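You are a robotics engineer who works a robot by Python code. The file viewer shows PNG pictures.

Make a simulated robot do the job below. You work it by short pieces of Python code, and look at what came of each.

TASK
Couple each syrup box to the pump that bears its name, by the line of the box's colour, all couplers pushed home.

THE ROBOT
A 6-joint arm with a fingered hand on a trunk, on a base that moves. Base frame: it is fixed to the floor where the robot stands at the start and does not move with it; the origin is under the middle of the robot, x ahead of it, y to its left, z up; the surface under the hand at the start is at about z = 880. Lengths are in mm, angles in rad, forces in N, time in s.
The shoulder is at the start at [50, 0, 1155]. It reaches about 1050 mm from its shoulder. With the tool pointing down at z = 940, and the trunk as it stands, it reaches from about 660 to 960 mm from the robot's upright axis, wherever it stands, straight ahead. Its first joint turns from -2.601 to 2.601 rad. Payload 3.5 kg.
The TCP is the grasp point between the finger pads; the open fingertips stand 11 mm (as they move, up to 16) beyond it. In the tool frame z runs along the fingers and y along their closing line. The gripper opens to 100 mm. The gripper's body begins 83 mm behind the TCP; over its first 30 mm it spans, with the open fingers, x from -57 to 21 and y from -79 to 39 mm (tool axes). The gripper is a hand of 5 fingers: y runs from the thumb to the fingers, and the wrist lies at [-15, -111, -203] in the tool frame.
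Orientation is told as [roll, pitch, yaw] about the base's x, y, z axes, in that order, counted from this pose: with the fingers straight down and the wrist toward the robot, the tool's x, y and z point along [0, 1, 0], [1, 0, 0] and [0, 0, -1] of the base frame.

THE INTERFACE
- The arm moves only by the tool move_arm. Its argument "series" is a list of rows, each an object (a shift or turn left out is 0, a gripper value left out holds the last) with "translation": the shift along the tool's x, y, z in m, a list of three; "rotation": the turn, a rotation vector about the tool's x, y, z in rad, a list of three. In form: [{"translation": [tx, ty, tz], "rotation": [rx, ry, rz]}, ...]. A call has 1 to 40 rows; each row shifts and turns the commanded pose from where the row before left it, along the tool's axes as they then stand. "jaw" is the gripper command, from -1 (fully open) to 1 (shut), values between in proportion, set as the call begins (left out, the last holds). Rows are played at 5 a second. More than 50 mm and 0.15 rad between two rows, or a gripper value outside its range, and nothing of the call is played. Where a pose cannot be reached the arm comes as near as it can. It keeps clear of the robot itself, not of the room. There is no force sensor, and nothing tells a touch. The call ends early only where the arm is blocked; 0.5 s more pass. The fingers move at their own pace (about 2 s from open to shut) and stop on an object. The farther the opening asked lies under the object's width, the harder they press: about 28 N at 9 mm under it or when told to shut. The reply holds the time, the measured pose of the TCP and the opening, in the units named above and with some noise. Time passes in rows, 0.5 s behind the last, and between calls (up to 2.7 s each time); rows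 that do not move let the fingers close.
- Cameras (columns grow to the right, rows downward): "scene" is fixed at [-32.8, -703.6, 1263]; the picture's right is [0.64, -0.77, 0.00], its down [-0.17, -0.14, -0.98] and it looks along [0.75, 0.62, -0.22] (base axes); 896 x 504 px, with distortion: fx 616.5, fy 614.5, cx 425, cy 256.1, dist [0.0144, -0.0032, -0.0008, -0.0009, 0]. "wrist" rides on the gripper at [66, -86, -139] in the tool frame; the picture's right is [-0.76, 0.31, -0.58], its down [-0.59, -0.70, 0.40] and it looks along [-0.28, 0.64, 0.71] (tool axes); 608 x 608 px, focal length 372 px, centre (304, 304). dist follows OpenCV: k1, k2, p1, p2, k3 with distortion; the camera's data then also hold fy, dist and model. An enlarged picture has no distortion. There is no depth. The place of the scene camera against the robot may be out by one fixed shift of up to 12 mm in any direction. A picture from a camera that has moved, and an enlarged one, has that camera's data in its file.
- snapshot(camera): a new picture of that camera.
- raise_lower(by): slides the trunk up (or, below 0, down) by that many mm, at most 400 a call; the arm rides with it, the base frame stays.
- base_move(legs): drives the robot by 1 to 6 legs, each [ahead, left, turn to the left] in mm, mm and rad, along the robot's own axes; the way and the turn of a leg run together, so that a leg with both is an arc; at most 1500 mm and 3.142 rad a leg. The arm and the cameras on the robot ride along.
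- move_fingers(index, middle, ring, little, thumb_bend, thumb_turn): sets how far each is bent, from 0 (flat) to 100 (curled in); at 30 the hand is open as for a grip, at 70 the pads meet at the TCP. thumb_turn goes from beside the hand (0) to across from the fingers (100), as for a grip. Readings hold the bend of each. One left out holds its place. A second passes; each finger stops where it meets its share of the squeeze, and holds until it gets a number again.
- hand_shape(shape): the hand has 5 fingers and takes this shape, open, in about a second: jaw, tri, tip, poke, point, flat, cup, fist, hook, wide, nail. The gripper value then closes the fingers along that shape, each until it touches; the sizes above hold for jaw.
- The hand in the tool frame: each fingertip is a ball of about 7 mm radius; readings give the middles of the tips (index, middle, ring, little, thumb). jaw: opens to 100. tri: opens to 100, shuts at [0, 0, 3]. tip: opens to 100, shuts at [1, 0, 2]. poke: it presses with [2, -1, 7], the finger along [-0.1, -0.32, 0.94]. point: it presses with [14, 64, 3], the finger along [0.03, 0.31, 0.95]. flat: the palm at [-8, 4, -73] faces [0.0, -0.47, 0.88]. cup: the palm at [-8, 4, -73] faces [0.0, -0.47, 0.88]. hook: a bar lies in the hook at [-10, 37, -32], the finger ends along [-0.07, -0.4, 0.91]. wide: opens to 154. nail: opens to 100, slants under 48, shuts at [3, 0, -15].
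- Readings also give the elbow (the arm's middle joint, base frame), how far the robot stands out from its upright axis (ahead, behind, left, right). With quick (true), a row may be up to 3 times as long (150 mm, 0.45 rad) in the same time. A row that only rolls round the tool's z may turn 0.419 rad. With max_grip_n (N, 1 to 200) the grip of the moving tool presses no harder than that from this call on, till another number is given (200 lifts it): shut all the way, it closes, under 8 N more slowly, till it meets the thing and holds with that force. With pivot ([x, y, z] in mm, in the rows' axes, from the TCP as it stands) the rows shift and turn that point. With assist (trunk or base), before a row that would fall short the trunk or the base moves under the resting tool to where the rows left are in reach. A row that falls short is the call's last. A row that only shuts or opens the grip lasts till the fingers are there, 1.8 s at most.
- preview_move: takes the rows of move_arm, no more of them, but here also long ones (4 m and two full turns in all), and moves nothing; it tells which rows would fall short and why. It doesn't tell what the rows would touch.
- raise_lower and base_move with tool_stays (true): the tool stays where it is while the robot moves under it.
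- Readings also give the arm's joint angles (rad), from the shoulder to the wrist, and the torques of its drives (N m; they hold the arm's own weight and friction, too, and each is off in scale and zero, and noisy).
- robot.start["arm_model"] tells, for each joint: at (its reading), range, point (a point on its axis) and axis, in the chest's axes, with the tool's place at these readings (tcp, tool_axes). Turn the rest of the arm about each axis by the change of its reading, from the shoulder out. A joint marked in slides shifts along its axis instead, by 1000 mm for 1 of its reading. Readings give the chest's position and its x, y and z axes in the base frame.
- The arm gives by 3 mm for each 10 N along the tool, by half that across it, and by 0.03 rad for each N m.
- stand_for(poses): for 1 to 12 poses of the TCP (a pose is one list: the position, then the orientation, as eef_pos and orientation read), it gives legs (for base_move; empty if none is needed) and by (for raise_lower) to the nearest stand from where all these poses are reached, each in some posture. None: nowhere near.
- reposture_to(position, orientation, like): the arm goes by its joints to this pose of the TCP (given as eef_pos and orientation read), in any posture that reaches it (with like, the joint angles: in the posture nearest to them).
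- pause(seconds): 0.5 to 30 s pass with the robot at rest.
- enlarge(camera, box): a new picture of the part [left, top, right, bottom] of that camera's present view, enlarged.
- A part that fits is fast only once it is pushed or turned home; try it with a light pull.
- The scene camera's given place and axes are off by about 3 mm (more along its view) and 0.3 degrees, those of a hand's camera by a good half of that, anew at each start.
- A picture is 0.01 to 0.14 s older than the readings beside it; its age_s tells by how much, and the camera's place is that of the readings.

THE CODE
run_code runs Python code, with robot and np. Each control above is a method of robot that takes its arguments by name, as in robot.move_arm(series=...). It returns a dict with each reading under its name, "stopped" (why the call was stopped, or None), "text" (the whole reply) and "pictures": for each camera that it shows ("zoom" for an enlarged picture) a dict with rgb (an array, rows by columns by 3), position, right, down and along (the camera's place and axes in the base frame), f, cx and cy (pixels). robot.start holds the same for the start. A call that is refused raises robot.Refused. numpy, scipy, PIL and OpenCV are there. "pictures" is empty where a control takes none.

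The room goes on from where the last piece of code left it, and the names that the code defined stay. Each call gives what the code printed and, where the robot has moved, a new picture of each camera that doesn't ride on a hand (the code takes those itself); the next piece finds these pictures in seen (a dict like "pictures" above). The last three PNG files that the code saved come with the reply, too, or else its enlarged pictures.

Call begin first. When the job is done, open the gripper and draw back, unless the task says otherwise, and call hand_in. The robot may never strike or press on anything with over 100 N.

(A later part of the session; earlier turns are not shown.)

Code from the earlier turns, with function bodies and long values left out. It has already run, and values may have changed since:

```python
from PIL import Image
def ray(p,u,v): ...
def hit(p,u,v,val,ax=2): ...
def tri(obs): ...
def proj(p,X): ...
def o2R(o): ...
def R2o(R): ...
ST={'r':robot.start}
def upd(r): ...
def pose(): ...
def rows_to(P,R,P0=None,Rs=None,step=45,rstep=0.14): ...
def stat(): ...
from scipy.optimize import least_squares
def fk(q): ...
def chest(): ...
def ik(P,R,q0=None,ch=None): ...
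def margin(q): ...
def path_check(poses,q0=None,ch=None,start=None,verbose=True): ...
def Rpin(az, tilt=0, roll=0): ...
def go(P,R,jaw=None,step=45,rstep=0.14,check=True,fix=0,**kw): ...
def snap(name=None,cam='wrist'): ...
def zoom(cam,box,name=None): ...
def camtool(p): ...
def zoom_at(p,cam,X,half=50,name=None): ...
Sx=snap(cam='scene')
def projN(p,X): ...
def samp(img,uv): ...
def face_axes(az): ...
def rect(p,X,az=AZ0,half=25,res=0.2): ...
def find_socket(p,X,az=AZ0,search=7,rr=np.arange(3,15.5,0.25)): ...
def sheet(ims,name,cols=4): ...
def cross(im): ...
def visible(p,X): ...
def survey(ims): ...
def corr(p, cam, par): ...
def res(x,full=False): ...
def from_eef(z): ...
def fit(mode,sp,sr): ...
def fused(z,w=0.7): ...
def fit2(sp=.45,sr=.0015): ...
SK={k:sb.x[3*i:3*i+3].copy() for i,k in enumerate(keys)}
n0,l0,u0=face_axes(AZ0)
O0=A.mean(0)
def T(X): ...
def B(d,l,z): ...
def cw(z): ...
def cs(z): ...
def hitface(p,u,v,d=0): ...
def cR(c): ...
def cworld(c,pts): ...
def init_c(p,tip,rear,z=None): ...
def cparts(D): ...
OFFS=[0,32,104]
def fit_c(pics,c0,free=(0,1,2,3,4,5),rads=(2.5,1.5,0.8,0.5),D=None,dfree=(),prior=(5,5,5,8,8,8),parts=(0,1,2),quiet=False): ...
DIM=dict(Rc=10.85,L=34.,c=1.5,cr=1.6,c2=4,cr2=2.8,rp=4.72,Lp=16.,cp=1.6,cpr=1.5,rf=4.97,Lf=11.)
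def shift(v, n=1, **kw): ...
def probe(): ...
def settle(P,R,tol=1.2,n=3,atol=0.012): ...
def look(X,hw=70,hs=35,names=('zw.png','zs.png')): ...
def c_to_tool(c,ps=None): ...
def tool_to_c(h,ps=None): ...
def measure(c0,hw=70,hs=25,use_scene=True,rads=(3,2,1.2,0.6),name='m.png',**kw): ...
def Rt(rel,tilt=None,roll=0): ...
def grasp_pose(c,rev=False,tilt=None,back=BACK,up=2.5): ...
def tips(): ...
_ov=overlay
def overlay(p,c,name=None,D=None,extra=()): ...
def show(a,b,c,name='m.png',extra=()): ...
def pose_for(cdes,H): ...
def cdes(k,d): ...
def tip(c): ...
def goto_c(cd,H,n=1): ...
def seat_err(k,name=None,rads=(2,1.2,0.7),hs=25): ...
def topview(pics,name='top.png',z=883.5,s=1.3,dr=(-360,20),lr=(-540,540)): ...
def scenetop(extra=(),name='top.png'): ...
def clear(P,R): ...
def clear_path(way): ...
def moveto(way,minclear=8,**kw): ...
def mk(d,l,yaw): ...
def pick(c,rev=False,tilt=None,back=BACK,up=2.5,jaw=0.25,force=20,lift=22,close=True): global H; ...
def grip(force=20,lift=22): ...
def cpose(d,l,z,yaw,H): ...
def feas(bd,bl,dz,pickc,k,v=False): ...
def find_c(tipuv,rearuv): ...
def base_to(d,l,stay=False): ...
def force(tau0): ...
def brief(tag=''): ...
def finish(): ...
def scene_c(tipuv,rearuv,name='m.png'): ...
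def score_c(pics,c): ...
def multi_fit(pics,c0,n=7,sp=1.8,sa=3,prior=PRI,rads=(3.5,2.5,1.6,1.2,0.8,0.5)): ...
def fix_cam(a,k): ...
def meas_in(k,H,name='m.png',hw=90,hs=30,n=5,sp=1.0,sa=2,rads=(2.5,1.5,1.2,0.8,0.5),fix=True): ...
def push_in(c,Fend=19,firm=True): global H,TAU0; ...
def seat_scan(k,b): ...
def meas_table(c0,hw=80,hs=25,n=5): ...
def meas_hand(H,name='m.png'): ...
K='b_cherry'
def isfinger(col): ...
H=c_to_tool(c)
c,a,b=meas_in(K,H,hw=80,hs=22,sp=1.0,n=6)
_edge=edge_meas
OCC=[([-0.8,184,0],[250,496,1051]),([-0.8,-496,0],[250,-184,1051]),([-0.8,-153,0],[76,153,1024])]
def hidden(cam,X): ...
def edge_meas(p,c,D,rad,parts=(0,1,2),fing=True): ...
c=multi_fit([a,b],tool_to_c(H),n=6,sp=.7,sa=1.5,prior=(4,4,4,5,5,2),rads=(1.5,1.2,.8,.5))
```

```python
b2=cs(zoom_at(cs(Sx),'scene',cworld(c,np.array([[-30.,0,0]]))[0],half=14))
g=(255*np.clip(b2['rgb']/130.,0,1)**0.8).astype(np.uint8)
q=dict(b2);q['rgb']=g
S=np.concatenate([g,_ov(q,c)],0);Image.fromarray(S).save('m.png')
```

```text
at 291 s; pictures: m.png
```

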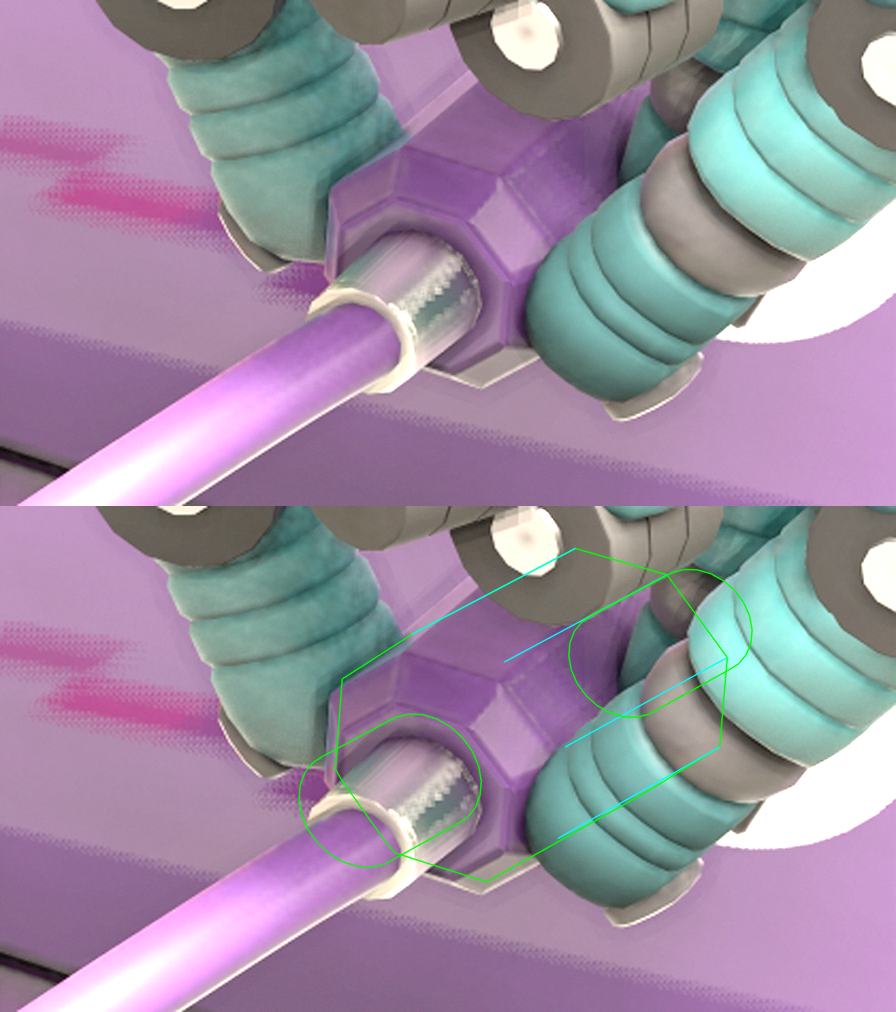

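```python
def fit_pts(a,c0,pts,rads=(1.5,1.2,.8,.5),prior=(6,6,6,10,10,10),wp=3.):
    # pts: list of (pic, model point, uv); a: wrist picture with edges
    c=np.array(c0,float);cI=c.copy();PP=np.concatenate(cparts(DIM))
    for rad in (None,)+tuple(rads):
        m=edge_meas(a,c,DIM,rad or 0.8)
        ia=np.array([OFFS[e[0]]+e[1] for e in m]);ib=np.array([OFFS[e[0]]+e[2] for e in m]);t=np.array([e[3] for e in m])[:,None];nr=np.array([e[4] for e in m]);q=np.array([e[5] for e in m]);pm=m[0][6]
        def f(cc):
            uv=projN(a,cworld(cc,PP));e=((uv[ia]*(1-t)+uv[ib]*t-q)*nr).sum(1)/pm;fs=(rad or 3)/4
            o=[np.sign(e)*fs*np.sqrt(np.log1p((e/fs)**2)),0.3*(cc-cI)/np.array(prior)]
            for p,X,u in pts:
                W=cworld(cc,np.array([X],float))[0];o.append(wp*(projN(p,W)-u)/p['f']*((W-p['position'])@p['along']))
            return np.concatenate(o)
        s=least_squares(f,c);c=s.x
    print('pt res',(s.fun[-2*len(pts):]/wp).round(2),'ypr',c[3:]);return c
body=cparts(DIM)[0]
print(body[16:24].round(1));print(projN(b2,cworld(c,body[16:32])).round())
pts=[(b2,body[17],(405,148)),(b2,body[18],(497,178)),(b2,body[16],(332,186)),(b2,body[23],(326,275)),(b2,body[21],(482,388)),(b2,body[25],(392,197)),(b2,body[26],(468,222)),(b2,(-46,0,0),(361,340))]
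c=fit_pts(a,c,pts);print(T(tip(c))-T(SK[K]),c_to_tool(c));show(a,q,c,extra=[SK[K],tip(c)])
```

```text
[[-30.   10.    4.2]
 [-30.    4.2  10. ]
 [-30.   -4.2  10. ]
 [-30.  -10.    4.2]
 [-30.  -10.   -4.2]
 [-30.   -4.2 -10. ]
 [-30.    4.2 -10. ]
 [-30.   10.   -4.2]]
[[342. 173.]
 [411. 128.]
 [504. 156.]
 [565. 241.]
 [557. 332.]
 [486. 376.]
 [394. 346.]
 [335. 263.]
 [346. 205.]
 [397. 172.]
 [466. 193.]
 [511. 256.]
 [506. 324.]
 [453. 357.]
 [385. 335.]
 [341. 273.]]
pt res [-0.06  0.03  0.26  0.03  0.04  0.19 -0.04 -0.09 -0.   -0.05  0.14 -0.   -0.27 -0.2  -0.08  0.09] ypr [2.25  6.045 2.12 ]
[-7.431  0.68   5.916] (array([18.647, -4.025,  4.519]), array([[ 1.   , -0.012,  0.027],
       [-0.013, -0.999,  0.041],
       [ 0.026, -0.042, -0.999]]))
at 291 s; pictures: m.png
```

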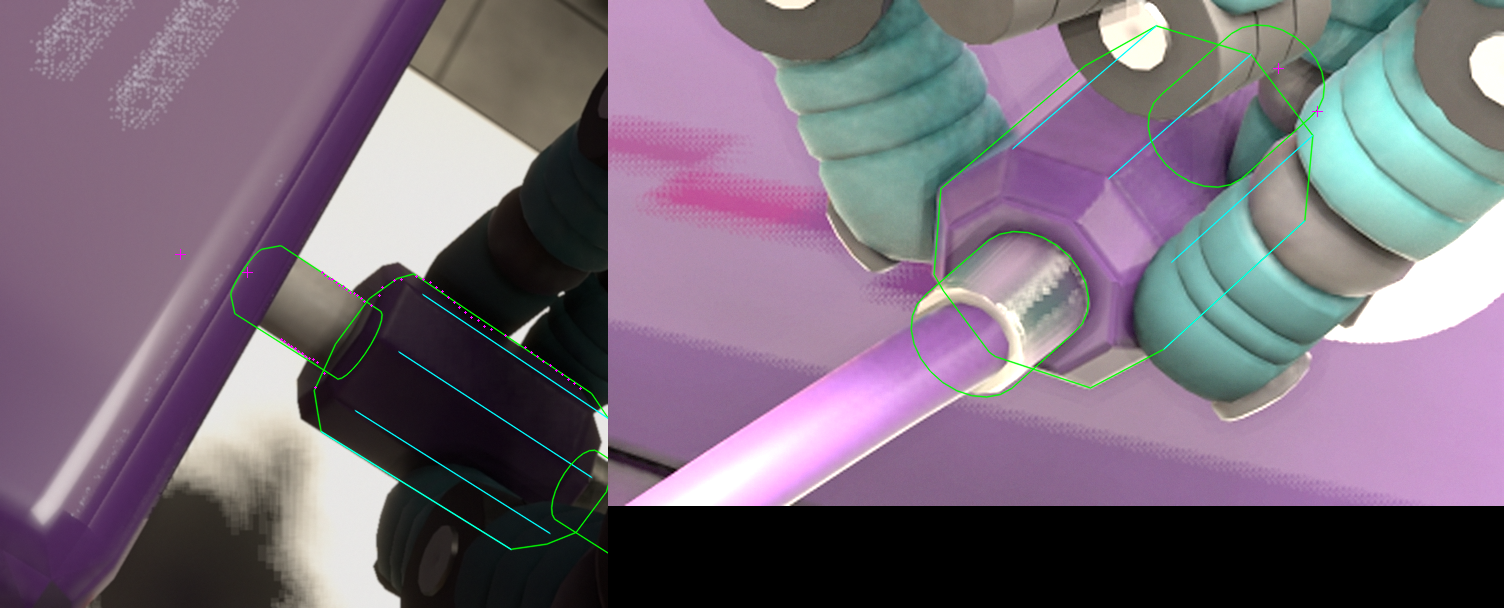

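```python
c2=c.copy();c2[:3]+=2.3*cR(c)[:,0]
uv=projN(a,cworld(c2,body[:16]));print(uv.round())
def near(p,c,u,idx):
    uv=projN(p,cworld(c,body[idx]));return (p,body[idx][np.argmin(np.linalg.norm(uv-u,axis=1))],u)
pw=[near(a,c2,(397,262),np.arange(8,16)),near(a,c2,(299,416),np.arange(8,16))]
c=fit_pts(a,c2,pts+pw);print(T(tip(c))-T(SK[K]),c_to_tool(c));show(a,q,c,extra=[SK[K],tip(c)])
H=c_to_tool(c);print(clear(*pose_for(cdes(K,-5),H)),ST['r']['fingertips'])
```

```text
[[330. 384.]
 [367. 334.]
 [388. 285.]
 [382. 268.]
 [354. 289.]
 [320. 334.]
 [298. 380.]
 [301. 402.]
 [338. 400.]
 [382. 341.]
 [407. 283.]
 [398. 263.]
 [365. 288.]
 [326. 340.]
 [301. 395.]
 [305. 421.]]
pt res [ 0.06  0.03  0.22  0.11  0.37  0.09  0.43 -0.28  0.27 -0.17  0.13  0.02 -0.41 -0.13 -0.46  0.14  0.14  0.38 -0.11  0.23] ypr [0.033 7.292 2.07 ]
[-4.907 -0.113  5.895] (array([21.123, -3.782,  5.218]), array([[ 1.   ,  0.026,  0.004],
       [ 0.026, -0.999,  0.036],
       [ 0.005, -0.036, -0.999]]))
(4.8, 4) [[7.6, 10.6, 3.6], [-7.7, 11.6, 3.4], [-23.6, -19.4, -56.2], [-31.8, -17.2, -62.1], [0.2, -17.8, 2.5]]
at 291 s; pictures: m.png
```

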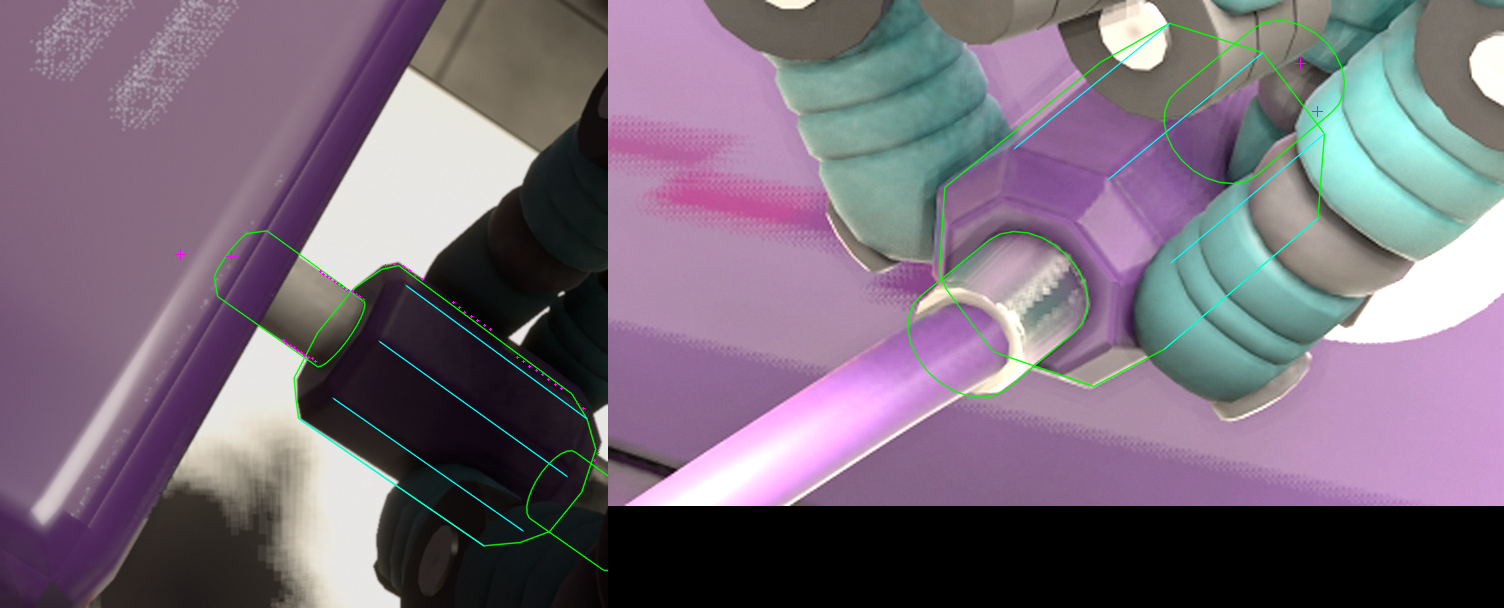

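```python
def fit_pts(a,c0,pts,rads=(1.2,.8,.5),prior=(6,6,6,10,10,10),wp=3.,sc=0.7):
    c=np.r_[np.array(c0,float),0,0,0];cI=c.copy();PP=np.concatenate(cparts(DIM));pr=np.r_[prior,[sc]*3]
    def ashift(x): q=dict(a);q['position']=a['position']+x[6:];return q
    for rad in (None,)+tuple(rads):
        aa=ashift(c);m=edge_meas(aa,c[:6],DIM,rad or 0.8)
        ia=np.array([OFFS[e[0]]+e[1] for e in m]);ib=np.array([OFFS[e[0]]+e[2] for e in m]);t=np.array([e[3] for e in m])[:,None];nr=np.array([e[4] for e in m]);q=np.array([e[5] for e in m]);pm=m[0][6]
        def f(x):
            cc=x[:6];A=ashift(x)
            uv=projN(A,cworld(cc,PP));e=((uv[ia]*(1-t)+uv[ib]*t-q)*nr).sum(1)/pm;fs=(rad or 3)/4
            o=[np.sign(e)*fs*np.sqrt(np.log1p((e/fs)**2)),0.5*(x-cI)/pr]
            for p,X,u in pts:
                if p is a: p=A
                W=cworld(cc,np.array([X],float))[0];o.append(wp*(projN(p,W)-u)/p['f']*((W-p['position'])@p['along']))
            return np.concatenate(o)
        s=least_squares(f,c);c=s.x
    A=ashift(c);A['_e']=aa['_e']
    print('pt res',(s.fun[-2*len(pts):]/wp).round(2),'ypr',c[3:6],'cam',T(O0+c[6:]).round(2),'tip',T(tip(c[:6]))-T(SK[K]));return c[:6],A
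c,A=fit_pts(a,c,pts+pw);H=c_to_tool(c)
goto_c(np.r_[SK[K]-24*n0-0.3*u0,0,1,c[5]],H)
def bright(p,top=130.):
    q=dict(p);q['rgb']=(255*np.clip(p['rgb']/top,0,1)**0.8).astype(np.uint8);q.pop('_sm',None);q.pop('_e',None);return q
def rear_view(c,name='m.png'):
    p=cw(snap());a=cw(zoom_at(p,'wrist',cworld(c,np.array([[-14.,0,0]]))[0],half=60))
    b=cs(zoom_at(cs(Sx),'scene',cworld(c,np.array([[-25.,0,0]]))[0],half=14))
    S=np.zeros((1114,896+608,3),np.uint8);S[:506,:896]=bright(b)['rgb'];S[506:1012,:896]=_ov(bright(b),c);S[:608,896:]=_ov(bright(a,200.),c)
    Image.fromarray(S).save(name);print('rear ring px',projN(b,cworld(c,body[16:32])).round().tolist());return a,b
c=tool_to_c(H);print(T(tip(c))-T(SK[K]),c[3:]);a,b2=rear_view(c)
```

```text
pt res [-0.04  0.04  0.22  0.05  0.13  0.2   0.1  -0.11  0.06 -0.08  0.12  0.01 -0.34 -0.2  -0.2   0.06 -0.13 -0.09  0.19  0.13] ypr [1.582 6.221 1.974] cam [-0.65  0.92 -0.39] tip [-5.399  1.015  5.189]
[-5.699  1.772 -0.773] [0.134 1.466 2.038]
rear ring px [[310.0, 189.0], [383.0, 149.0], [476.0, 180.0], [536.0, 265.0], [525.0, 355.0], [451.0, 394.0], [358.0, 362.0], [301.0, 277.0], [316.0, 224.0], [369.0, 194.0], [439.0, 217.0], [483.0, 281.0], [475.0, 347.0], [420.0, 377.0], [351.0, 353.0], [308.0, 290.0]]
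at 294 s; pictures: scene, m.png
```

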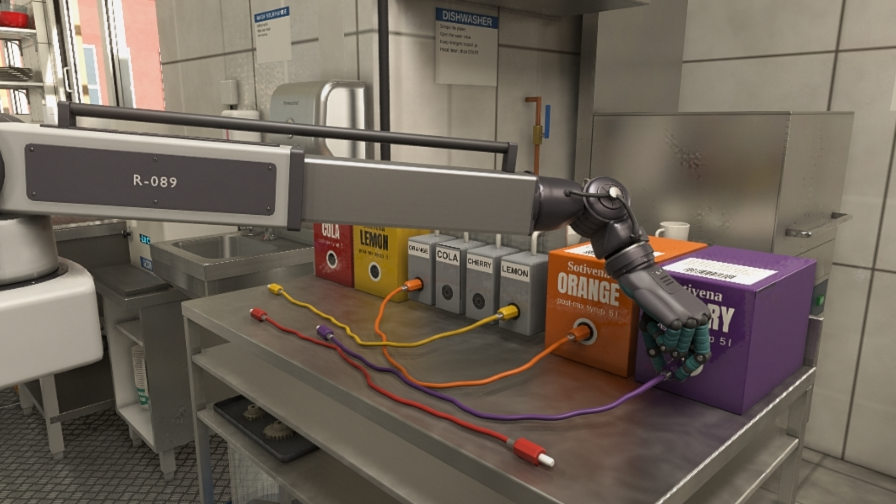

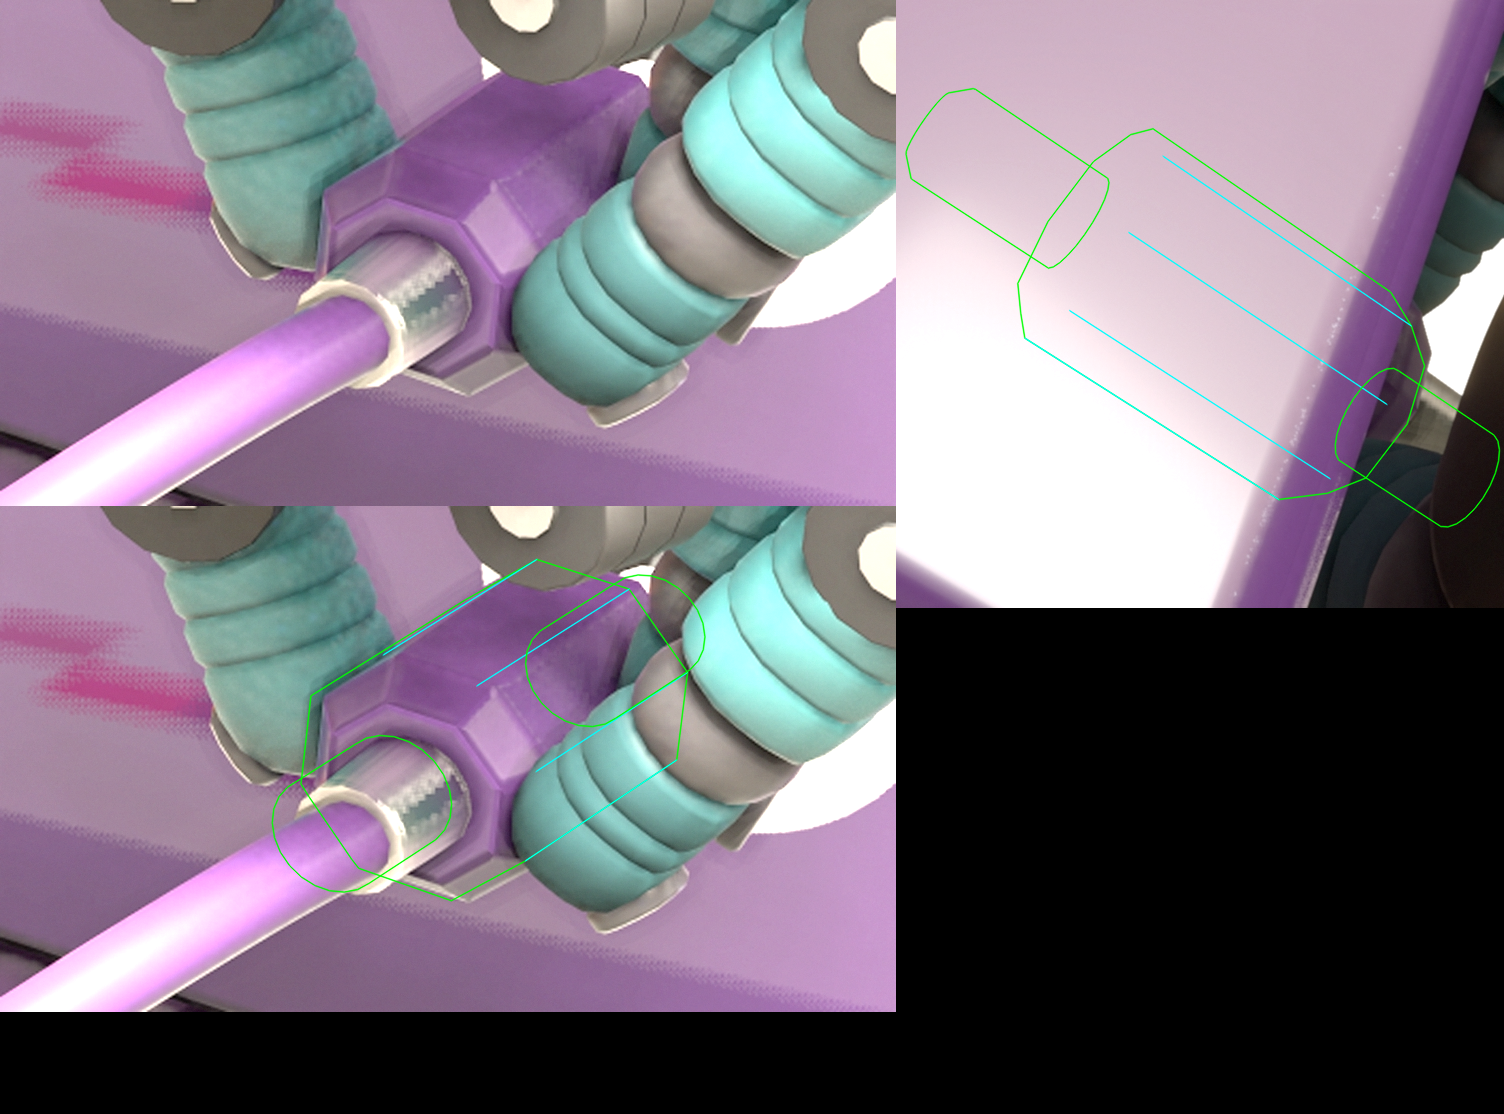

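```python
def fit_scene_pts(c0,pts,prior=(1,1,1,2,2,3)):
    def f(cc):
        o=[0.15*(cc-c0)/np.array(prior)]
        for p,X,u in pts:
            W=cworld(cc,np.array([X],float))[0];o.append((projN(p,W)-u)/p['f']*((W-p['position'])@p['along']))
        return np.concatenate(o)
    s=least_squares(f,c0);print('res',s.fun[6:].round(2),'ypr',s.x[3:],'tip',T(tip(s.x))-T(SK[K]));return s.x
pts=[(b2,body[16],(326,190)),(b2,body[17],(397,149)),(b2,body[18],(494,181)),(b2,body[23],(317,277)),(b2,body[21],(468,395)),(b2,body[25],(386,197)),(b2,body[26],(461,222)),(b2,(-46,0,0),(350,335)),(b2,body[10],(643,84))]
c=fit_scene_pts(c,pts)
H=c_to_tool(c);TAU0=np.array(ST['r']['joint torques']);e=T(tip(c))-T(SK[K])
shift((-e[0]+1,-e[1],-e[2]),2);brief()
for i in range(4):
    shift((3,0,0),2);fr,F=brief()
    if F[0]>6: break
c=tool_to_c(H);a,b2=rear_view(c);print(clear(*pose()))
```

```text
res [ 0.09  0.08  0.3   0.15  0.07  0.11 -0.06  0.13 -0.04  0.07  0.16 -0.02 -0.27 -0.13 -0.15 -0.2  -0.11 -0.19] ypr [1.107 1.821 2.647] tip [-5.345  1.219 -0.358]
 front [-17.5   0.2  -1.1] F [ 1.4 -0.8 -0.9] grip 13.4
 front [-14.3  -0.1  -1.4] F [ 0.9 -1.1 -0.9] grip 11.8
 front [-11.9   1.4  -0.7] F [ 3.3 -0.8  0.3] grip 12.0
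 front [-8.4  1.1 -1.1] F [ 5.4 -1.8 -1. ] grip 12.2
 front [-5.9  0.5 -1.2] F [ 5.1 -1.5 -1.1] grip 12.0
rear ring px [[318.0, 193.0], [391.0, 153.0], [485.0, 184.0], [544.0, 268.0], [532.0, 356.0], [457.0, 395.0], [364.0, 363.0], [307.0, 280.0], [324.0, 228.0], [379.0, 198.0], [448.0, 222.0], [492.0, 284.0], [483.0, 350.0], [428.0, 379.0], [359.0, 355.0], [316.0, 293.0]]
(8.2, 7)
at 301 s; pictures: scene, m.png
```

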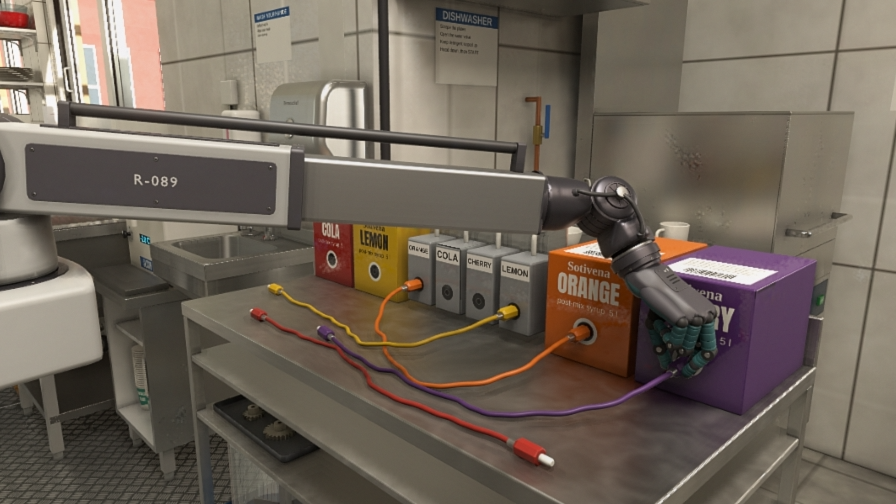

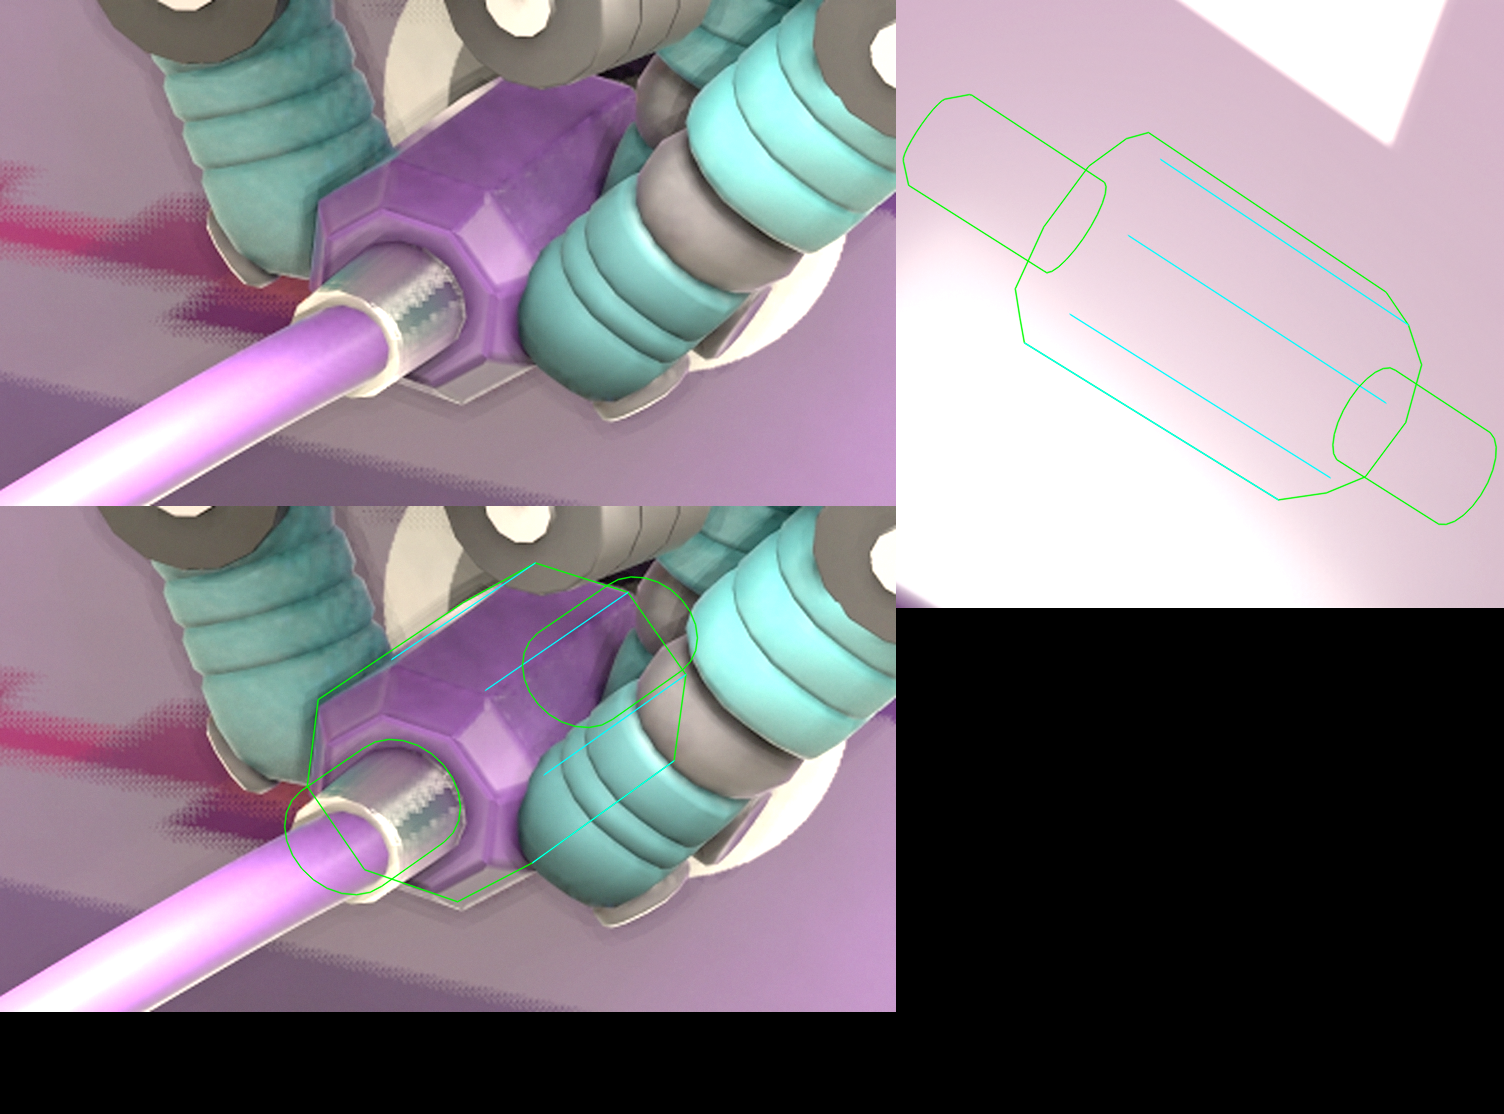

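```python
shift((2,0,1.2),2);brief()
def regrip_push(gap=4.8,back=21.0):
    global H,TAU0
    fr,F=brief()
    if F[0]>4: shift((-(F[0]-2)/1.9,0,0),2);brief('ease')
    upd(robot.move_arm(series=[{}],jaw=0.33))
    P=SK[K]+(-gap-back)*n0+3.6*u0+0.5*l0;R=Rt(0,12)
    go(P,R,step=5,rstep=0.05);settle(P,R,tol=1.0,n=4);tips()
    H=c_to_tool(cdes(K,-gap))
def final_push():
    global TAU0
    TAU0=np.array(ST['r']['joint torques'])
    upd(robot.move_arm(series=[{}],jaw=1,max_grip_n=200));upd(robot.pause(seconds=1));brief();tips()
    for i in range(8):
        shift((2.8,0,0),2);fr,F=brief()
        if F[0]>21 or (fr[0]>0.8 and F[0]>11): break
    tips()
regrip_push()
a,b2=rear_view(cdes(K,-4.8))
```

```text
front [-6.8  0.6 -0.4] F [ 7.5 -0.3  0.9] grip 10.4
 front [-6.8  0.6 -0.4] F [ 7.5 -0.3  0.9] grip 10.4
ease front [-5.8  0.3 -1.8] F [ 5.2 -2.4 -1.7] grip 10.2
at [ -25.702 -420.102  937.6  ] err [ 0.153 -0.277 -0.532] ang 0.005
tips dlz [[-16.3, -443.5, 935.7], [-33.9, -442.9, 931.8], [-24.9, -395.1, 934.2]] grip 33.3
rear ring px [[316.0, 186.0], [387.0, 141.0], [480.0, 168.0], [541.0, 252.0], [532.0, 342.0], [460.0, 385.0], [367.0, 357.0], [308.0, 274.0], [322.0, 218.0], [375.0, 185.0], [444.0, 206.0], [489.0, 268.0], [483.0, 335.0], [429.0, 367.0], [360.0, 346.0], [316.0, 284.0]]
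at 307 s; pictures: scene, m.png
```

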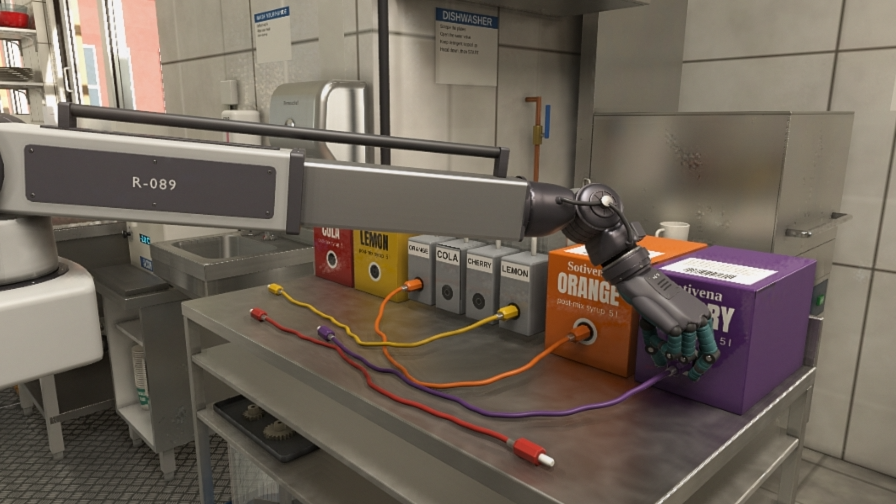

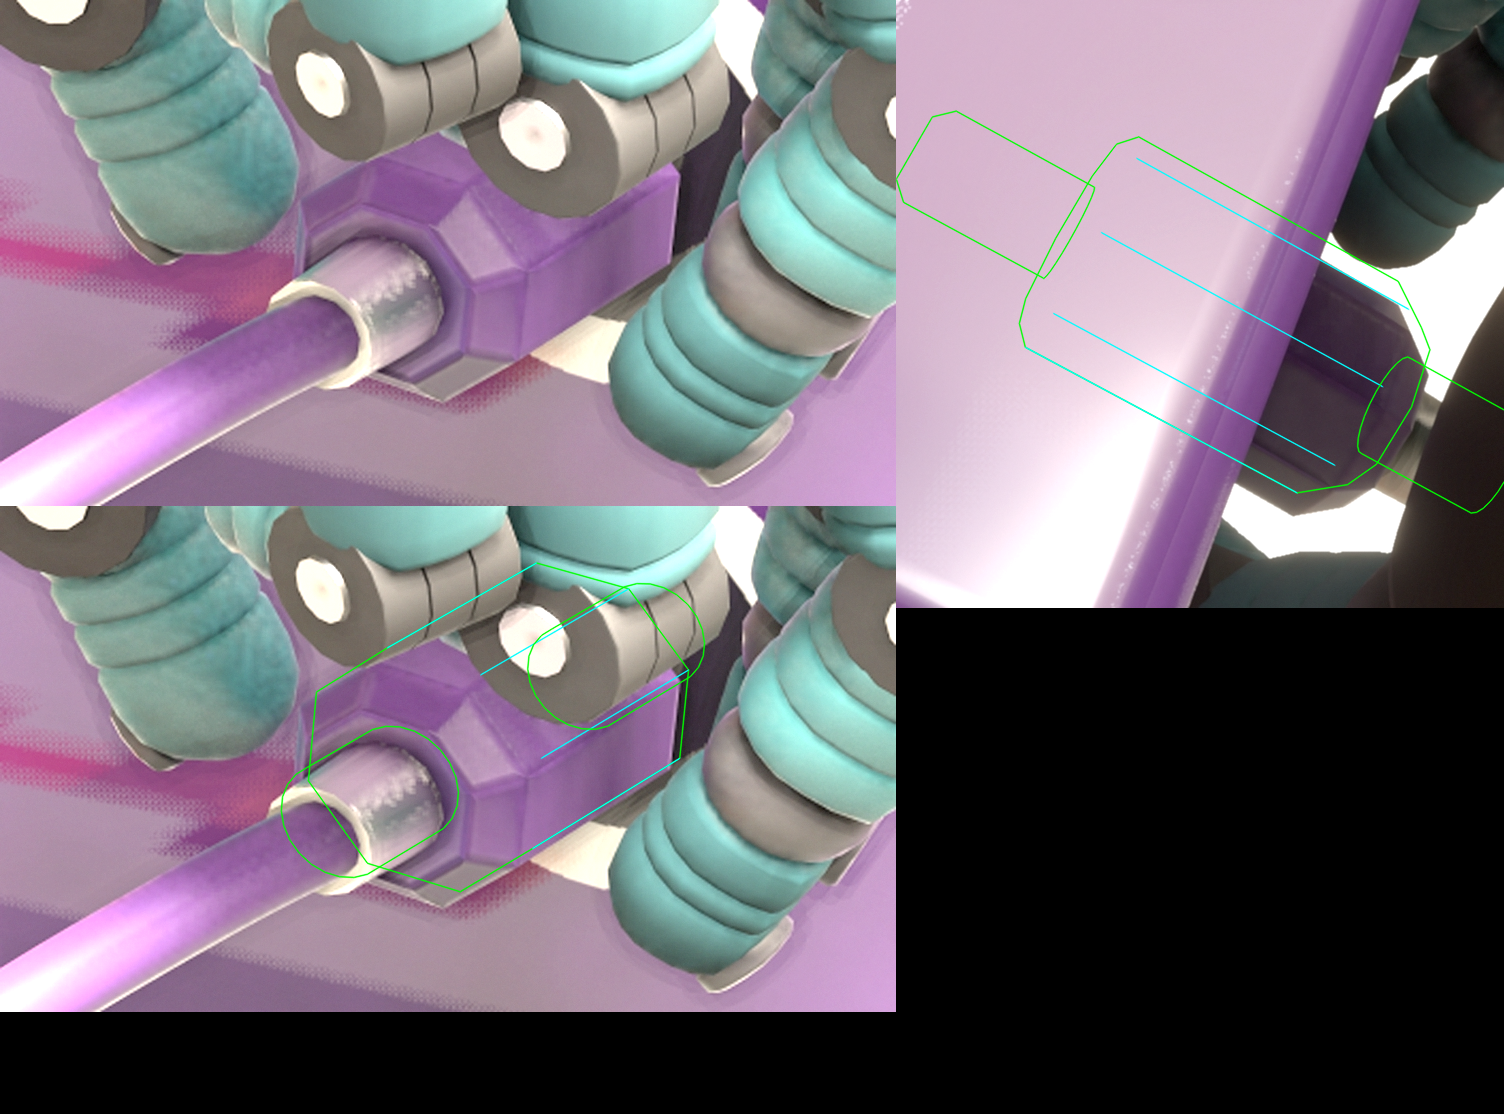

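```python
final_push()
a,b2=rear_view(cdes(K,0))
```

```text
front [-7.1 -0.5 -1.3] F [2.9 0.9 1.7] grip 13.3
tips dlz [[-17.3, -433.6, 935.4], [-33.0, -433.3, 931.3], [-26.2, -404.1, 934.6]] grip 13.3
 front [-5.3 -0.2 -0.1] F [6.8 2.2 2.4] grip 13.3
 front [-2.2 -1.3  0.2] F [8.2 1.3 0.7] grip 13.1
 front [-2.4 -0.8 -0.6] F [12.9  0.9  2. ] grip 13.1
 front [ 2.2 -0.4  0.1] F [10.6  0.6  1.2] grip 13.1
 front [ 1.9 -1.9  0.2] F [16.2  0.5  1.6] grip 13.2
tips dlz [[-10.6, -435.0, 936.2], [-26.6, -435.2, 931.9], [-19.5, -405.7, 936.3]] grip 13.2
rear ring px [[311.0, 186.0], [382.0, 142.0], [475.0, 168.0], [535.0, 251.0], [527.0, 341.0], [454.0, 384.0], [362.0, 356.0], [303.0, 274.0], [317.0, 218.0], [370.0, 185.0], [439.0, 205.0], [484.0, 267.0], [477.0, 334.0], [424.0, 366.0], [355.0, 345.0], [311.0, 284.0]]
at 313 s; pictures: scene, m.png
```

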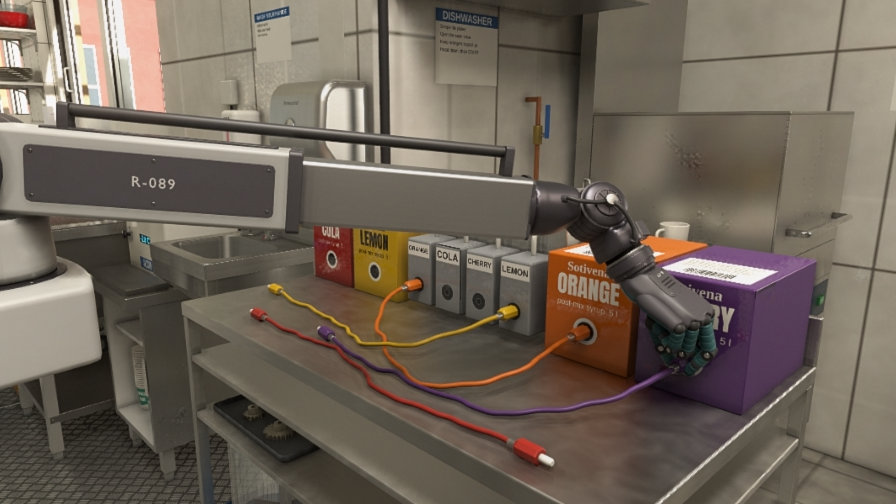

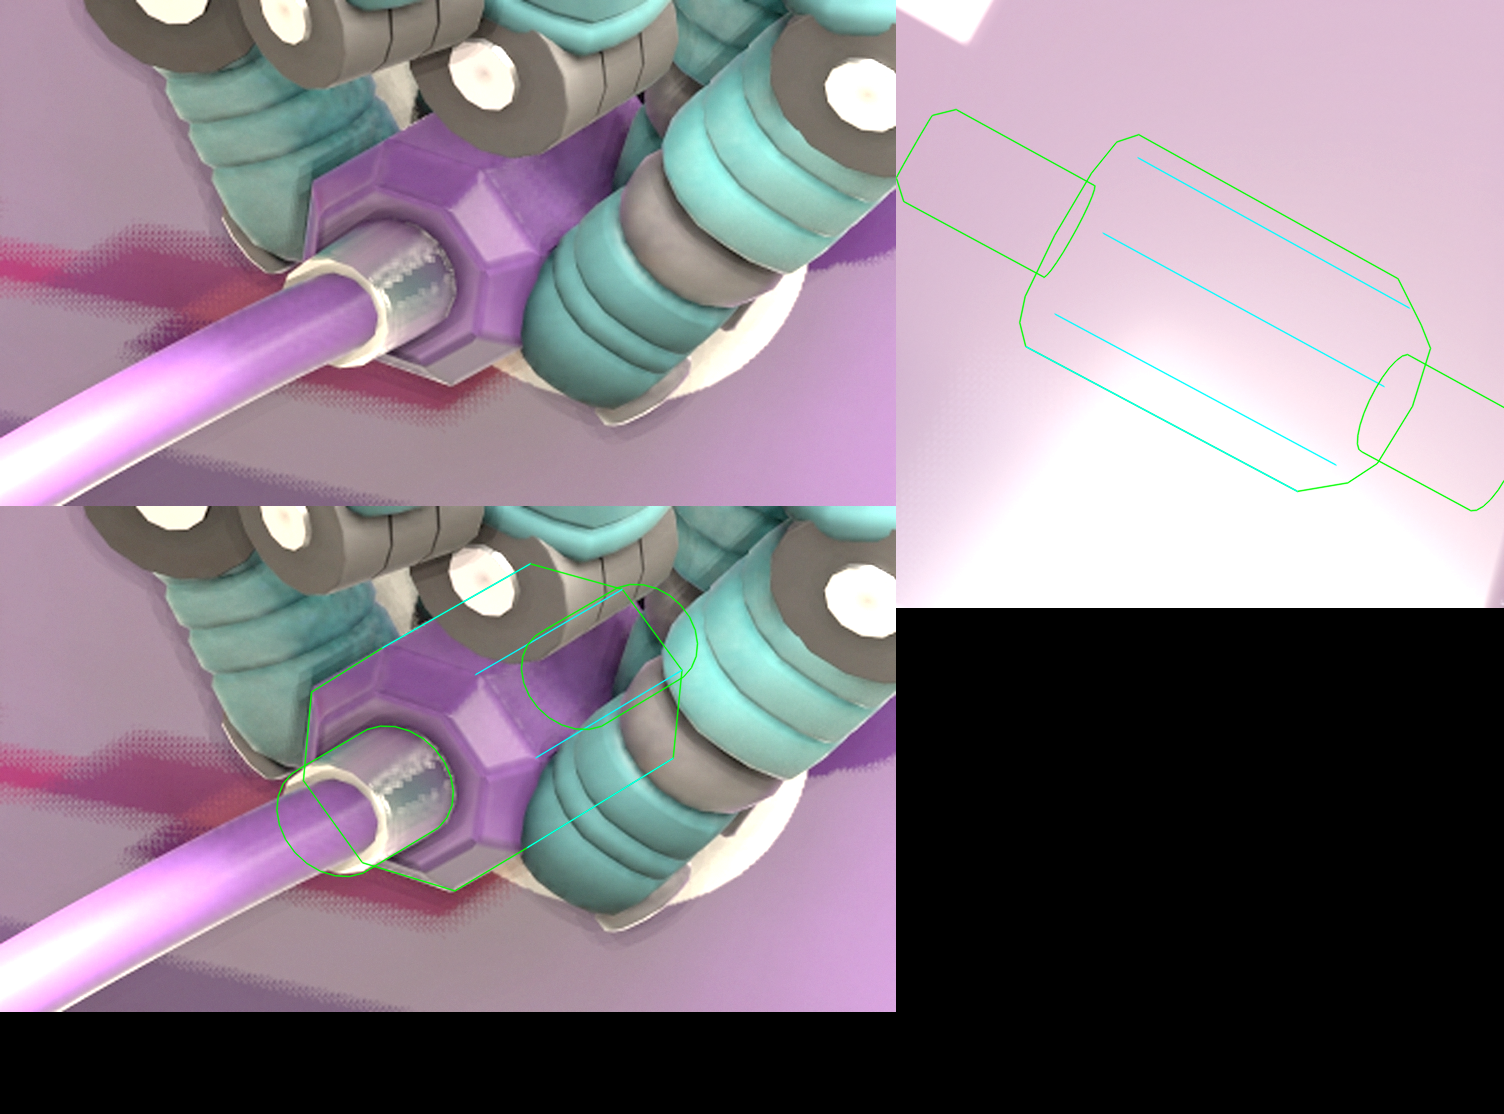

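```python
finish()
moveto([(B(-130,-380,1060),Rt(0,10)),(B(-130,-100,1090),Rt(10,10))]);scenetop()
zoom('scene',[290,305,410,372],'z1.png')
```

```text
pull front [ 1.2 -0.9  1.1] F [10.8 -0.4  0.5] grip 13.1
pull front [ 1.8 -1.8 -0.3] F [6.  1.1 0.3] grip 13.0
pull front [ 0.8  0.1 -0.1] F [0.3 1.5 0.2] grip 13.1
pull front [-0.7  1.7 -0.5] F [-4.5  0.3 -0.4] grip 13.1
b_cherry gap along axis 5.11  dz 2.09
press front [2.9 0.8 0. ] F [ 3.8 -1.5  0.5] grip 13.6
b_cherry gap along axis 3.42  dz 1.53
ease front [2.9 0.8 0. ] F [ 4.5 -1.2  0.6] grip 13.6
b_cherry gap along axis 1.28  dz 0.54
off [ 2.902 -0.093 -1.4  ] 0.009889327410545082
at 324 s; pictures: scene, m.png, top.png, z1.png
```

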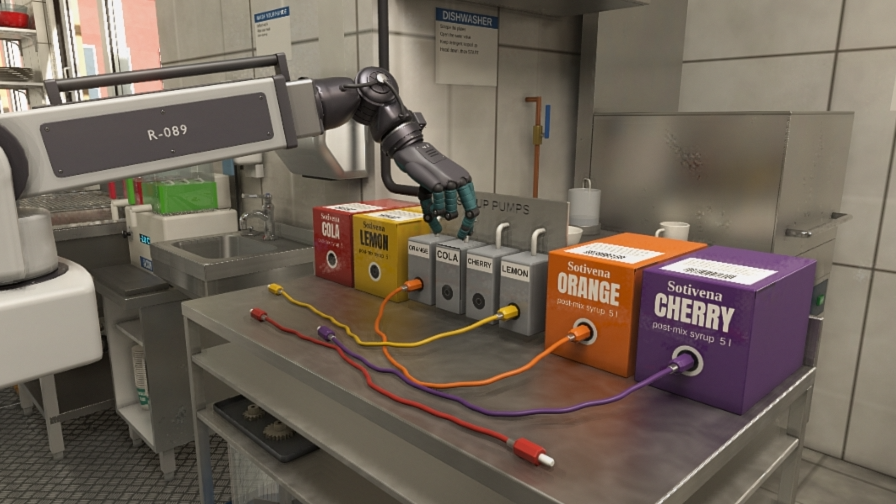

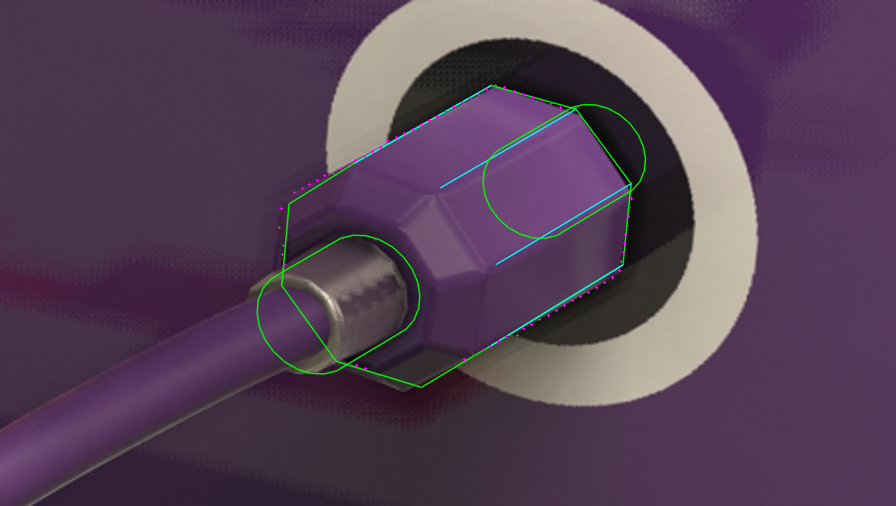

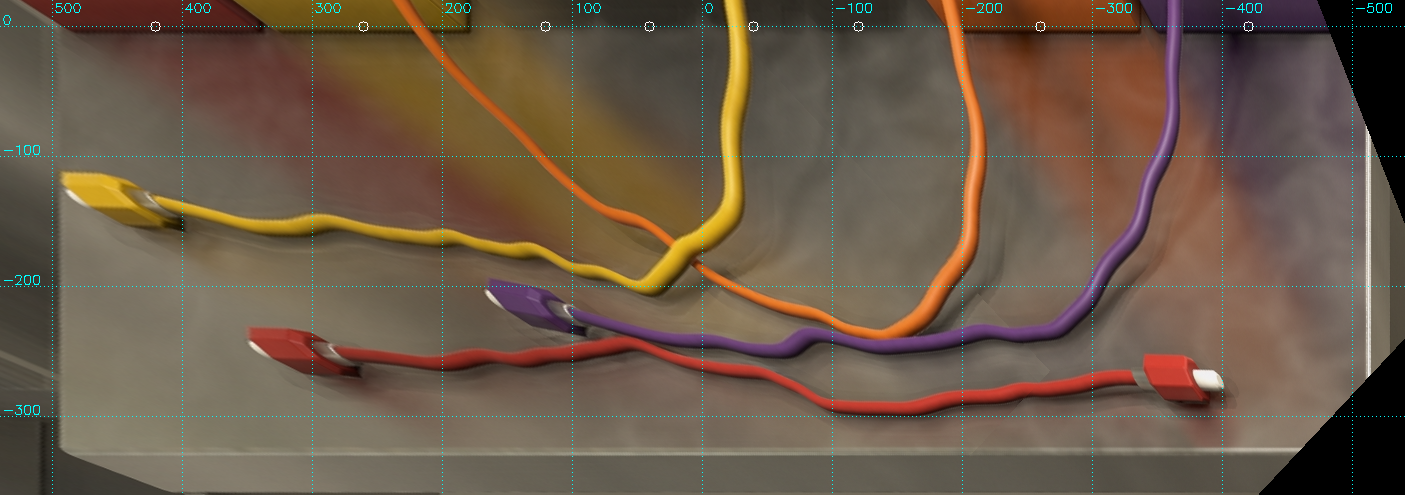

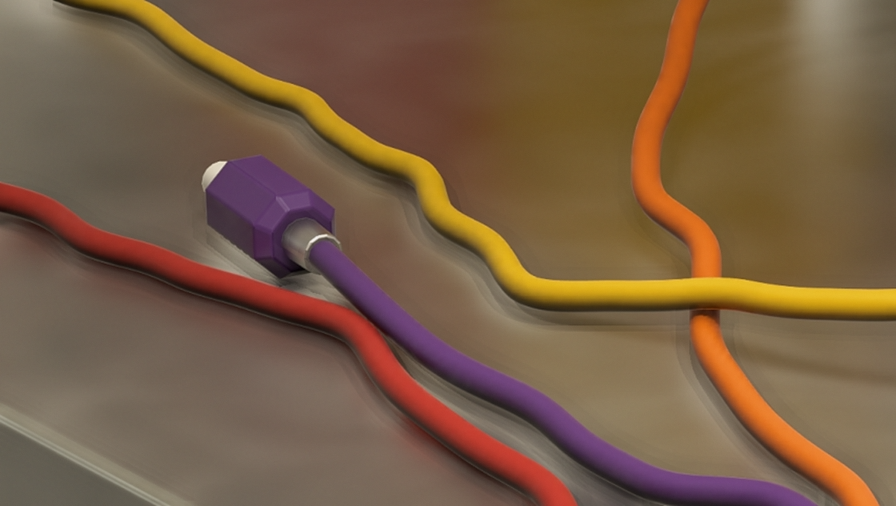

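```python
def gap_view(k,name=None,move=True):
    if move:
        moveto([(SK[k]+(-62)*n0+70*u0+(-5)*l0,Rt(0,10))]);upd(robot.pause(seconds=0.5))
    p=cw(snap());a=cw(zoom_at(p,'wrist',SK[k]-14*n0,half=51))
    if name: Image.fromarray(a['rgb']).save(name)
    return a
moveto([(B(-110,-260,1060),Rt(0,10))])
g1=gap_view('b_orange')
moveto([(B(-90,-340,1030),Rt(0,10))])
g2=gap_view('b_cherry')
b=cs(zoom_at(cs(Sx),'scene',SK['b_cherry']-20*n0,half=18))
S=np.concatenate([g1['rgb'],bright(g2,220.)['rgb']],1);Image.fromarray(S).save('g.png')
c=multi_fit([g2,b],cdes('b_cherry',0),n=5,sp=.6,sa=1.5,prior=(3,3,3,4,4,4),rads=(1.5,1.2,.8,.5));show(g2,b,c);print(T(c[:3])-T(SK['b_cherry']))
```

```text
scores [77, 76, 76, 69, 47]
fit n [30, 70] med res 0.08 dlz [  -4.232 -421.715  936.212] ypr [-2.203  0.736  3.327]
[-4.177 -1.39   1.681]
at 330 s; pictures: scene, g.png, m.png
```

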